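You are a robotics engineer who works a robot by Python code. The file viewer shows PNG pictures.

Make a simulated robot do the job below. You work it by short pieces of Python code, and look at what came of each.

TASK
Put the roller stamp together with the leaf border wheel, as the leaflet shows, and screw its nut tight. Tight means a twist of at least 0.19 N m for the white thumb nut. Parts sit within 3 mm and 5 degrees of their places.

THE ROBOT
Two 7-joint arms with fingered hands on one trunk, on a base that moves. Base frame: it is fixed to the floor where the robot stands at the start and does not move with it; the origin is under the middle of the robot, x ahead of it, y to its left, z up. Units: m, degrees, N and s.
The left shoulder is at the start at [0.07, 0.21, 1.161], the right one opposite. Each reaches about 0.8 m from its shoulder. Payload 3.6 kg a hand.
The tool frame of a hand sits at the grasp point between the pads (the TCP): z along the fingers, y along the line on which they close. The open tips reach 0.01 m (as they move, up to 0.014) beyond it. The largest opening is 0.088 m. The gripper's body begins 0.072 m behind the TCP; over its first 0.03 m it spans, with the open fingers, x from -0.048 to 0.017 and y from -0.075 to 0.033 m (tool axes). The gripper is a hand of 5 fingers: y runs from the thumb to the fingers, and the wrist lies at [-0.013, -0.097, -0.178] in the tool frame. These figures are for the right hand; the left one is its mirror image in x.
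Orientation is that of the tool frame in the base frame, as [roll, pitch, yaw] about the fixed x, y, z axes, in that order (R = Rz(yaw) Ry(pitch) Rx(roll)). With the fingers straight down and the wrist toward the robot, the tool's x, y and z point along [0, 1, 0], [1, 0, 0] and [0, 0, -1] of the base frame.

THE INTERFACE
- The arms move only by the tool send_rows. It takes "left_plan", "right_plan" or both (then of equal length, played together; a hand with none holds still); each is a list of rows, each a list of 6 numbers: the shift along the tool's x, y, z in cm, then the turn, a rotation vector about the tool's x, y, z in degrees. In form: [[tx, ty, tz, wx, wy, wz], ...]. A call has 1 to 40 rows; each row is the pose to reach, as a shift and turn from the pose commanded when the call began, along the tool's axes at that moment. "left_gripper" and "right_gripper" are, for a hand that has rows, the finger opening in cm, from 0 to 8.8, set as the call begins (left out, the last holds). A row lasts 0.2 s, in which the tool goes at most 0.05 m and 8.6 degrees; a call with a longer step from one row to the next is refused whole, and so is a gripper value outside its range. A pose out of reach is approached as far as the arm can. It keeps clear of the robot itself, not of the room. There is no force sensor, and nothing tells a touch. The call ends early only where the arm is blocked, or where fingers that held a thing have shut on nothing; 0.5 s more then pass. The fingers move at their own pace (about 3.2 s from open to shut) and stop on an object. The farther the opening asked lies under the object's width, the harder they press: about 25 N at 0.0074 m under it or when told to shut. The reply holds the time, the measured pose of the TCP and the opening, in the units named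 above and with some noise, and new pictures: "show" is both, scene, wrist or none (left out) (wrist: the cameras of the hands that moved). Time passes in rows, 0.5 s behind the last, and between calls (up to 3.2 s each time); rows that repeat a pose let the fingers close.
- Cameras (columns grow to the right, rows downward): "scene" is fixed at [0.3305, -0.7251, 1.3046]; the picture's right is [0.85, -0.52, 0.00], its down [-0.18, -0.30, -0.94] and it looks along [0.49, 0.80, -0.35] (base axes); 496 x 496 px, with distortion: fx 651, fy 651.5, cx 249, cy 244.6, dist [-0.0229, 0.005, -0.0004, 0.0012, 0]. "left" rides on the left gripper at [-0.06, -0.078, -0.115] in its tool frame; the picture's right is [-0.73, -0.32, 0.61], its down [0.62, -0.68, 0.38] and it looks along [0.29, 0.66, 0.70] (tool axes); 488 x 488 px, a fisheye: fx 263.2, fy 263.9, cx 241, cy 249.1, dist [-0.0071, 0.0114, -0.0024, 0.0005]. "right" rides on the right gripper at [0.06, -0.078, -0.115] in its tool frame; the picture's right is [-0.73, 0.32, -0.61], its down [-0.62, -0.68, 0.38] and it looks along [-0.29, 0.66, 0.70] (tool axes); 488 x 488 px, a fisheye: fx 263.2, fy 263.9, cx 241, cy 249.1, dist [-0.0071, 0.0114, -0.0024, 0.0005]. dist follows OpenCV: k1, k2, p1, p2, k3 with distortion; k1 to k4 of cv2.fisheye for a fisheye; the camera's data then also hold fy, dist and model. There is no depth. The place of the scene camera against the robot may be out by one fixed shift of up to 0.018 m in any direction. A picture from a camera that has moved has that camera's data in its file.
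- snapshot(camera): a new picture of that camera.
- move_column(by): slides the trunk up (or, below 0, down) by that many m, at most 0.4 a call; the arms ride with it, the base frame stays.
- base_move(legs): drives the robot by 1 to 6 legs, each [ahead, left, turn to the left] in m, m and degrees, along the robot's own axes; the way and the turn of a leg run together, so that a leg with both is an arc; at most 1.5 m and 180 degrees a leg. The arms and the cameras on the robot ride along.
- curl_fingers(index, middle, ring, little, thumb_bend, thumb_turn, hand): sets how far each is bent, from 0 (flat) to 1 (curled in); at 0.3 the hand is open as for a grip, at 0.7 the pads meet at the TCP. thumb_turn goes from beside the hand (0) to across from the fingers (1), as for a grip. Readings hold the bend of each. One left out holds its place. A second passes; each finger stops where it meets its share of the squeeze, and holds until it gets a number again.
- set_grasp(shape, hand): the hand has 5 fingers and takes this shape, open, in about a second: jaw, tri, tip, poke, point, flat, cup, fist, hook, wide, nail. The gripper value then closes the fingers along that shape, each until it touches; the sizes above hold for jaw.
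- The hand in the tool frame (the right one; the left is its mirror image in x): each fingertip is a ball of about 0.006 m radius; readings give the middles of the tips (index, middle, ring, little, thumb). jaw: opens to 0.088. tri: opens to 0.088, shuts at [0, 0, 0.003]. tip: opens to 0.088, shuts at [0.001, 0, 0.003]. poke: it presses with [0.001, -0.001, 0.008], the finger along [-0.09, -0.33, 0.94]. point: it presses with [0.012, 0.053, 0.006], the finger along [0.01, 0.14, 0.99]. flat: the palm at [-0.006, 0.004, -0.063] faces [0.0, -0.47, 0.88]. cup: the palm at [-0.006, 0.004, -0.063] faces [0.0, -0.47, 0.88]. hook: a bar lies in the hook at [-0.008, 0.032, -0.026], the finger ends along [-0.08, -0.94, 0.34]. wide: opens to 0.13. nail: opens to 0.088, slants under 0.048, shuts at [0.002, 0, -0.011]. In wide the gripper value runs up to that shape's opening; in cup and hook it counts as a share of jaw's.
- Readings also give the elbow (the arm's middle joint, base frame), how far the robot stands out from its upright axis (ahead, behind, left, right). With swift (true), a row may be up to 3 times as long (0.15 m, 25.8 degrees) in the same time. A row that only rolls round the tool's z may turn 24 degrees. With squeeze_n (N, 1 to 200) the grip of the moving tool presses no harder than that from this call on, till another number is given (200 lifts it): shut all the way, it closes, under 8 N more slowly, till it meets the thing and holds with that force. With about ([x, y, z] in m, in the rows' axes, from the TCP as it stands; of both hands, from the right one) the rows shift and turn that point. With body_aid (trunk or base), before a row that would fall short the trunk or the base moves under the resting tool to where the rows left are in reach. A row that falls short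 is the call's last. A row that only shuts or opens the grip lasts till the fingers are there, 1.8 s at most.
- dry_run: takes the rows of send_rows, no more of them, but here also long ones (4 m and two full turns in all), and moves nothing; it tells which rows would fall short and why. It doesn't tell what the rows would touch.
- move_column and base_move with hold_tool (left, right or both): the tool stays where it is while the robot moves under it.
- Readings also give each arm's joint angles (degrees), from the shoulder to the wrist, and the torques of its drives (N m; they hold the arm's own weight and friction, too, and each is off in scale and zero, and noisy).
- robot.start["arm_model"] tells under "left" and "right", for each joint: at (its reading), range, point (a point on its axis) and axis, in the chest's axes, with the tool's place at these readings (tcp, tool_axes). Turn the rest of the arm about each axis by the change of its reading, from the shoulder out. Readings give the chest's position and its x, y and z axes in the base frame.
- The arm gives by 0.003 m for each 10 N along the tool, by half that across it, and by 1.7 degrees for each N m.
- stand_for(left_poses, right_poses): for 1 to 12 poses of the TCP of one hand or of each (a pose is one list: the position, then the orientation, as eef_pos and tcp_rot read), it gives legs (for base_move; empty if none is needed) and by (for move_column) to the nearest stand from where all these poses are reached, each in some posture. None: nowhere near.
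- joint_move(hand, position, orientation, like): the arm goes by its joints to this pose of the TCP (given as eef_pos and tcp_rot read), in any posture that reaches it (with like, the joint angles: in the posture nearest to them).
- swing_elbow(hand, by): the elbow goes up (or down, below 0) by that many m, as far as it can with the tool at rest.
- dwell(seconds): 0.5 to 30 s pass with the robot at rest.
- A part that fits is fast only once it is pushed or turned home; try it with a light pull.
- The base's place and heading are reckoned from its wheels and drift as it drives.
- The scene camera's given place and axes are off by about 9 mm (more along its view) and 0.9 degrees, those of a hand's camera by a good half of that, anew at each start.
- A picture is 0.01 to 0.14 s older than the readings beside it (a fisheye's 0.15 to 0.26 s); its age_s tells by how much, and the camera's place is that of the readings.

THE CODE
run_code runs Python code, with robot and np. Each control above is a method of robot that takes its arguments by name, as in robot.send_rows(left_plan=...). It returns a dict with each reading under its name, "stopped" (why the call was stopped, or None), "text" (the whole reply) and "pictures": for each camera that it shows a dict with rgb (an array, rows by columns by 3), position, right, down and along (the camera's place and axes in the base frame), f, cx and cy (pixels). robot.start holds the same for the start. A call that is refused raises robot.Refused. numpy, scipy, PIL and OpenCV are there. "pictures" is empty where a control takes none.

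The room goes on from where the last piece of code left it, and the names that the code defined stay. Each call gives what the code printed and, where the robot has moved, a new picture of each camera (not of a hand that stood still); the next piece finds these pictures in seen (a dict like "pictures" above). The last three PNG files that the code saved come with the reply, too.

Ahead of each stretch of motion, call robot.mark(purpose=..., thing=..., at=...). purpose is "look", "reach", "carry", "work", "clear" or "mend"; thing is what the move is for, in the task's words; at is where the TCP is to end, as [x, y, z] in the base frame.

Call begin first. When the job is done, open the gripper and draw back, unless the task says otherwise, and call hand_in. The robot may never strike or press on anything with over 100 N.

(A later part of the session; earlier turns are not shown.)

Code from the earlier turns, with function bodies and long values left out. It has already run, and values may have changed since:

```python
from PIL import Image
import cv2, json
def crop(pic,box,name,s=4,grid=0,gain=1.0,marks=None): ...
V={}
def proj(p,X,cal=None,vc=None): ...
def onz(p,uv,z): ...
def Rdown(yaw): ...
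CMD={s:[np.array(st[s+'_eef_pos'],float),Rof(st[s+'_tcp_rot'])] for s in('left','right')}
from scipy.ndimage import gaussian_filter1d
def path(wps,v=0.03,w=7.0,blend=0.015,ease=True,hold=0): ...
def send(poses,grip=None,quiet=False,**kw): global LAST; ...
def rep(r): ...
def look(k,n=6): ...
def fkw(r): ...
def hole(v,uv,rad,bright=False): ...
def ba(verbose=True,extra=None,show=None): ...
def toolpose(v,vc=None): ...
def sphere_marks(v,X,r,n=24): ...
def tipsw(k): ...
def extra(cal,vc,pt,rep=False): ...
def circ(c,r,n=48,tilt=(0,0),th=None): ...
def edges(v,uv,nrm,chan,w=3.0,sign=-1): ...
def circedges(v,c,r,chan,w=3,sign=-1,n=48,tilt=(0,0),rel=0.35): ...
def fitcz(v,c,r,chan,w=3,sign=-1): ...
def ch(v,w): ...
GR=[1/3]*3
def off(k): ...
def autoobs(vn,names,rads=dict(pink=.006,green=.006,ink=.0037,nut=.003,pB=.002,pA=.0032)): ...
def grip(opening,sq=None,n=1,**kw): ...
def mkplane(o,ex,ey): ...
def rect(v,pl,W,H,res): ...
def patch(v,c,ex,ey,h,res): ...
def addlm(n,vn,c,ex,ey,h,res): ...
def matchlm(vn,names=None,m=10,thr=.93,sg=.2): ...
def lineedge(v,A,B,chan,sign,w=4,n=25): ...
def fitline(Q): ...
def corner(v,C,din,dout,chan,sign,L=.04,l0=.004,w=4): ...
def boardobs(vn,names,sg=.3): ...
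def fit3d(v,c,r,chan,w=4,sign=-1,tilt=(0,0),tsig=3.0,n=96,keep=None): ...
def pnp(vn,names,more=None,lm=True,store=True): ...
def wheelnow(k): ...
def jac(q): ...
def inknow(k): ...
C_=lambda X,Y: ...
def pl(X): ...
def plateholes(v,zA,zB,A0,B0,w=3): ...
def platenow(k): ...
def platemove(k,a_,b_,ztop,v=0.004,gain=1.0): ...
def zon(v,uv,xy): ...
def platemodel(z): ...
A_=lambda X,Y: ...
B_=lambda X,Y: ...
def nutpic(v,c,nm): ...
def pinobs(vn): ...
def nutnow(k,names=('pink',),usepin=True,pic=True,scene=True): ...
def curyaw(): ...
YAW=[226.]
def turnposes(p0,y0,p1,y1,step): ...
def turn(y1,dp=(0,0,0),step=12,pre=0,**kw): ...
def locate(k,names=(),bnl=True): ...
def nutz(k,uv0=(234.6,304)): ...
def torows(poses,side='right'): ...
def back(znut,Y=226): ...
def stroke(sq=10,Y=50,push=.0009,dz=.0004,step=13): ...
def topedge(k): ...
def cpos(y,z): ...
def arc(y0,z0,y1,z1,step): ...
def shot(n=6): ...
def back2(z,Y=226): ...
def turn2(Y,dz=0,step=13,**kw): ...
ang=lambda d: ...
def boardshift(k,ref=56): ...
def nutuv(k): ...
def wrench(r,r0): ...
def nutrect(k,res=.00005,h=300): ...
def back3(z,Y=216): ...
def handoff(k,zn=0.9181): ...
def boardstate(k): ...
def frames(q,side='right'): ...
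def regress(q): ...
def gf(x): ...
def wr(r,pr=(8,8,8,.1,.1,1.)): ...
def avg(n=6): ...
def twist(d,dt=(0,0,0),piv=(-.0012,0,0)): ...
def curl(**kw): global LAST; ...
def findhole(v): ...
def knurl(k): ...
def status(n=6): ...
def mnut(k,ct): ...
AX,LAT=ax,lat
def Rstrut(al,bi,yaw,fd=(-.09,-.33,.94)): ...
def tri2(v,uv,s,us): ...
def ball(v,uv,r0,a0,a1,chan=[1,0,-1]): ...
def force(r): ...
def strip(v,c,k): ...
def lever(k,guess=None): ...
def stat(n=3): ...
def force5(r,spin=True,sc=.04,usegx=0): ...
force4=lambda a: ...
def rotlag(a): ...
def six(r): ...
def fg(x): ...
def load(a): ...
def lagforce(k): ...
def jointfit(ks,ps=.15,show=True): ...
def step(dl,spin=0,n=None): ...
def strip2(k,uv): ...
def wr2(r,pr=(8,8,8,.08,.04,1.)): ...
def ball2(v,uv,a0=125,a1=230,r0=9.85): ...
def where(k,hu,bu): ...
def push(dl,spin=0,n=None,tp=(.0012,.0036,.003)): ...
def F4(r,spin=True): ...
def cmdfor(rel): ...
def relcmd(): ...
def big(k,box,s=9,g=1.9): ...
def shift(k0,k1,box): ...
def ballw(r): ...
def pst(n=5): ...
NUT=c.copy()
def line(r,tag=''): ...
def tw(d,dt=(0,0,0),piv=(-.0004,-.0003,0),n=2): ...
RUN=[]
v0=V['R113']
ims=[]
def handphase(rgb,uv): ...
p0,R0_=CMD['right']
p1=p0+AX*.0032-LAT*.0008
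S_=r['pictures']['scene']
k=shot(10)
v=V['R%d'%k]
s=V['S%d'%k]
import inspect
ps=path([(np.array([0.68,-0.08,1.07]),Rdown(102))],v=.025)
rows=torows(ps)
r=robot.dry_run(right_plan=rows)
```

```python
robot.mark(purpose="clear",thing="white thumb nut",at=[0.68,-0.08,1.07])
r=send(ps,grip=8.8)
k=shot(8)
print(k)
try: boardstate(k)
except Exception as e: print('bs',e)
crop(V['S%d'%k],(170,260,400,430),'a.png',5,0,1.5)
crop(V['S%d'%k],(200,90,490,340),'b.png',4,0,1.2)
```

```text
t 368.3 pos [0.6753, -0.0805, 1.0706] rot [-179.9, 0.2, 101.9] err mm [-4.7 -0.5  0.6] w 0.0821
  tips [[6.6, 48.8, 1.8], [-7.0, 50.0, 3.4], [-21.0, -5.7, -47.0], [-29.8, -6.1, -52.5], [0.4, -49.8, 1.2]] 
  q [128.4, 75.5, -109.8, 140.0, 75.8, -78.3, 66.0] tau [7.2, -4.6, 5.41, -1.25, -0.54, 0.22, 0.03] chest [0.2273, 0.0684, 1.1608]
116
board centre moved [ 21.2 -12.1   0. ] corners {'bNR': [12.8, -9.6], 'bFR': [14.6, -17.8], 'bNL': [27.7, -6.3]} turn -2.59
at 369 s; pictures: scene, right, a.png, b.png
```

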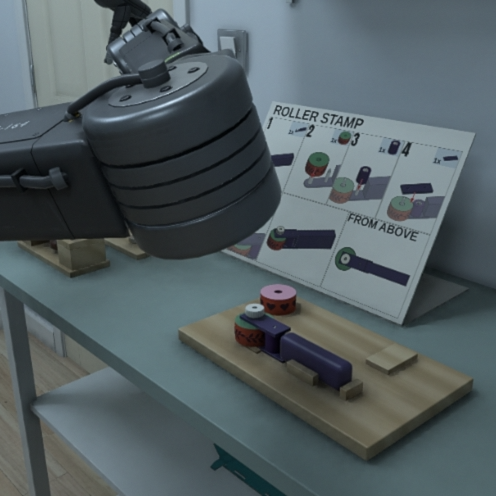

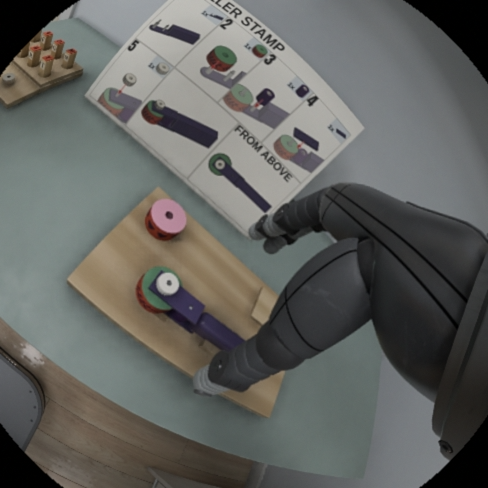

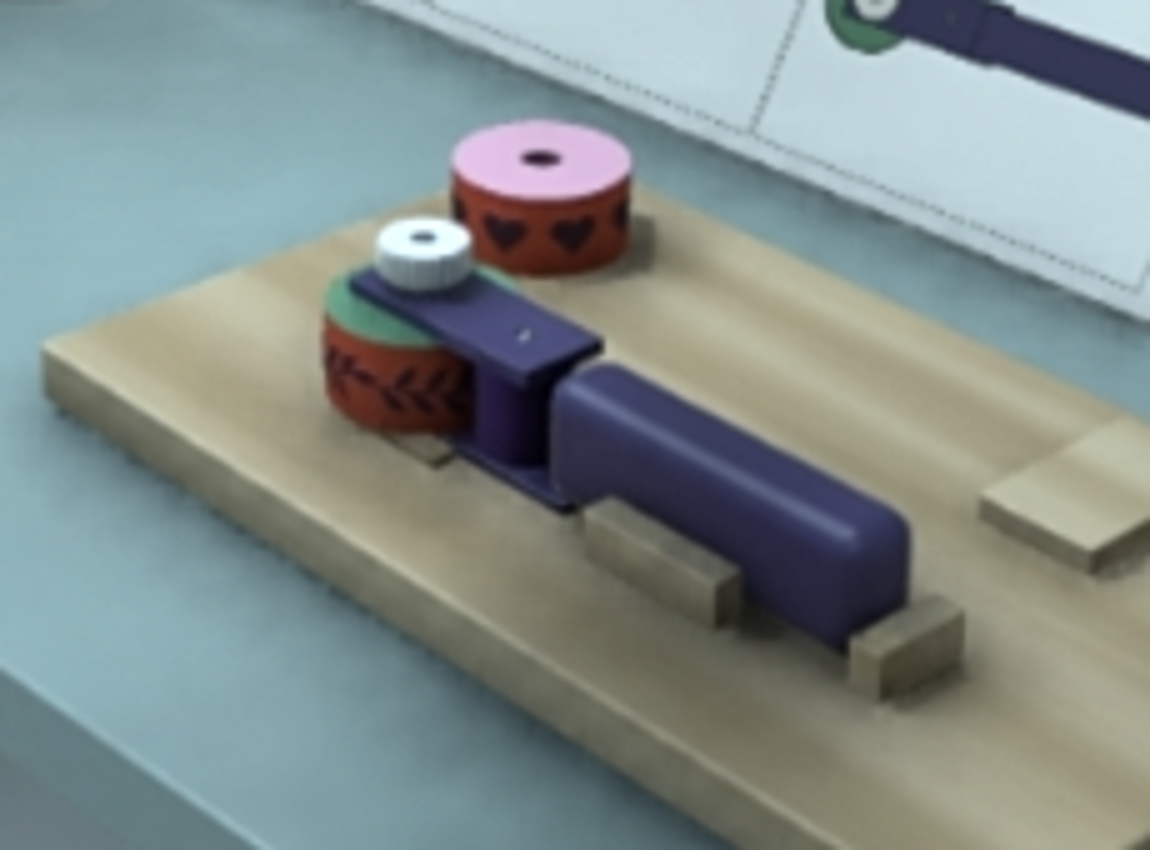

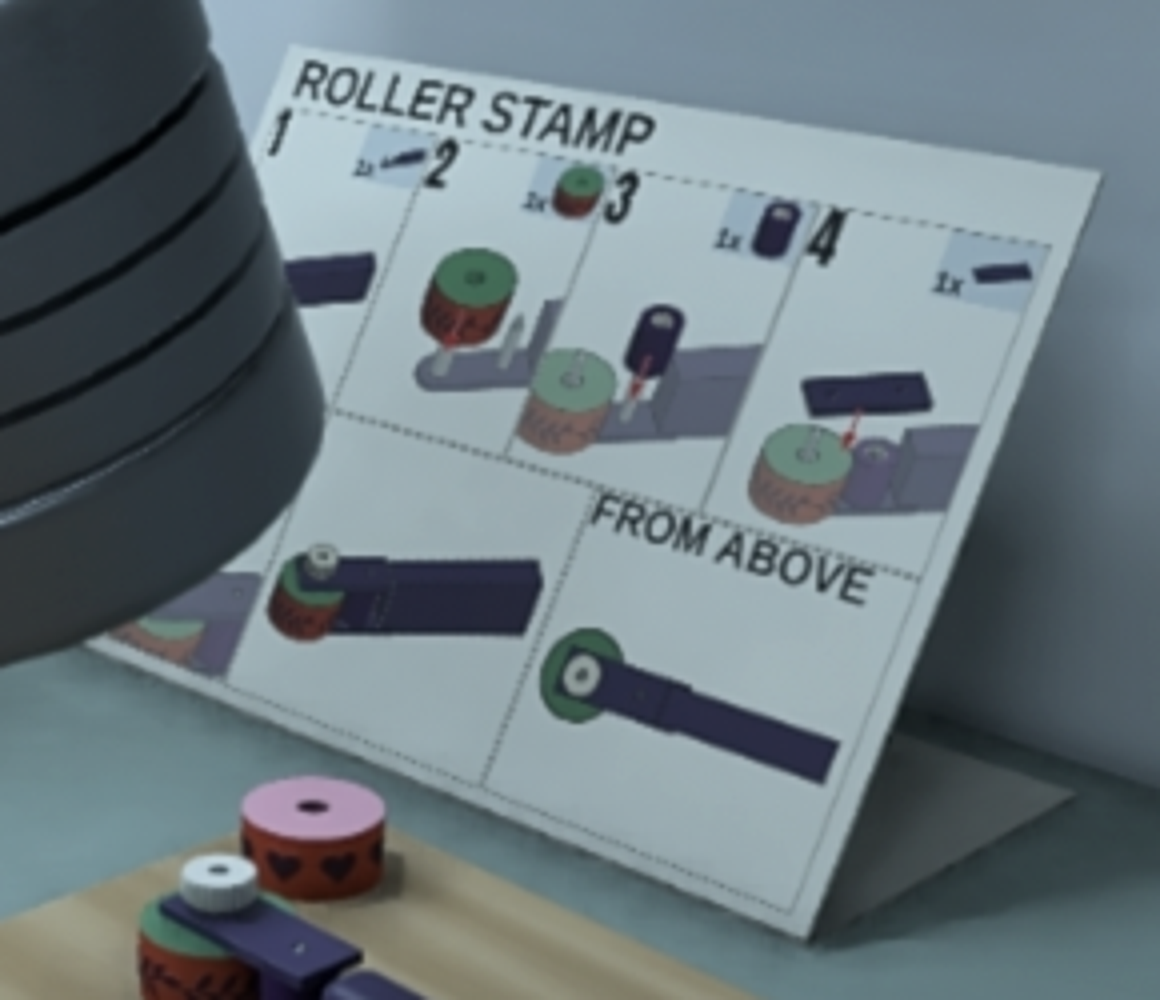

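Request:
hand_in()

```text
Handed in.
```

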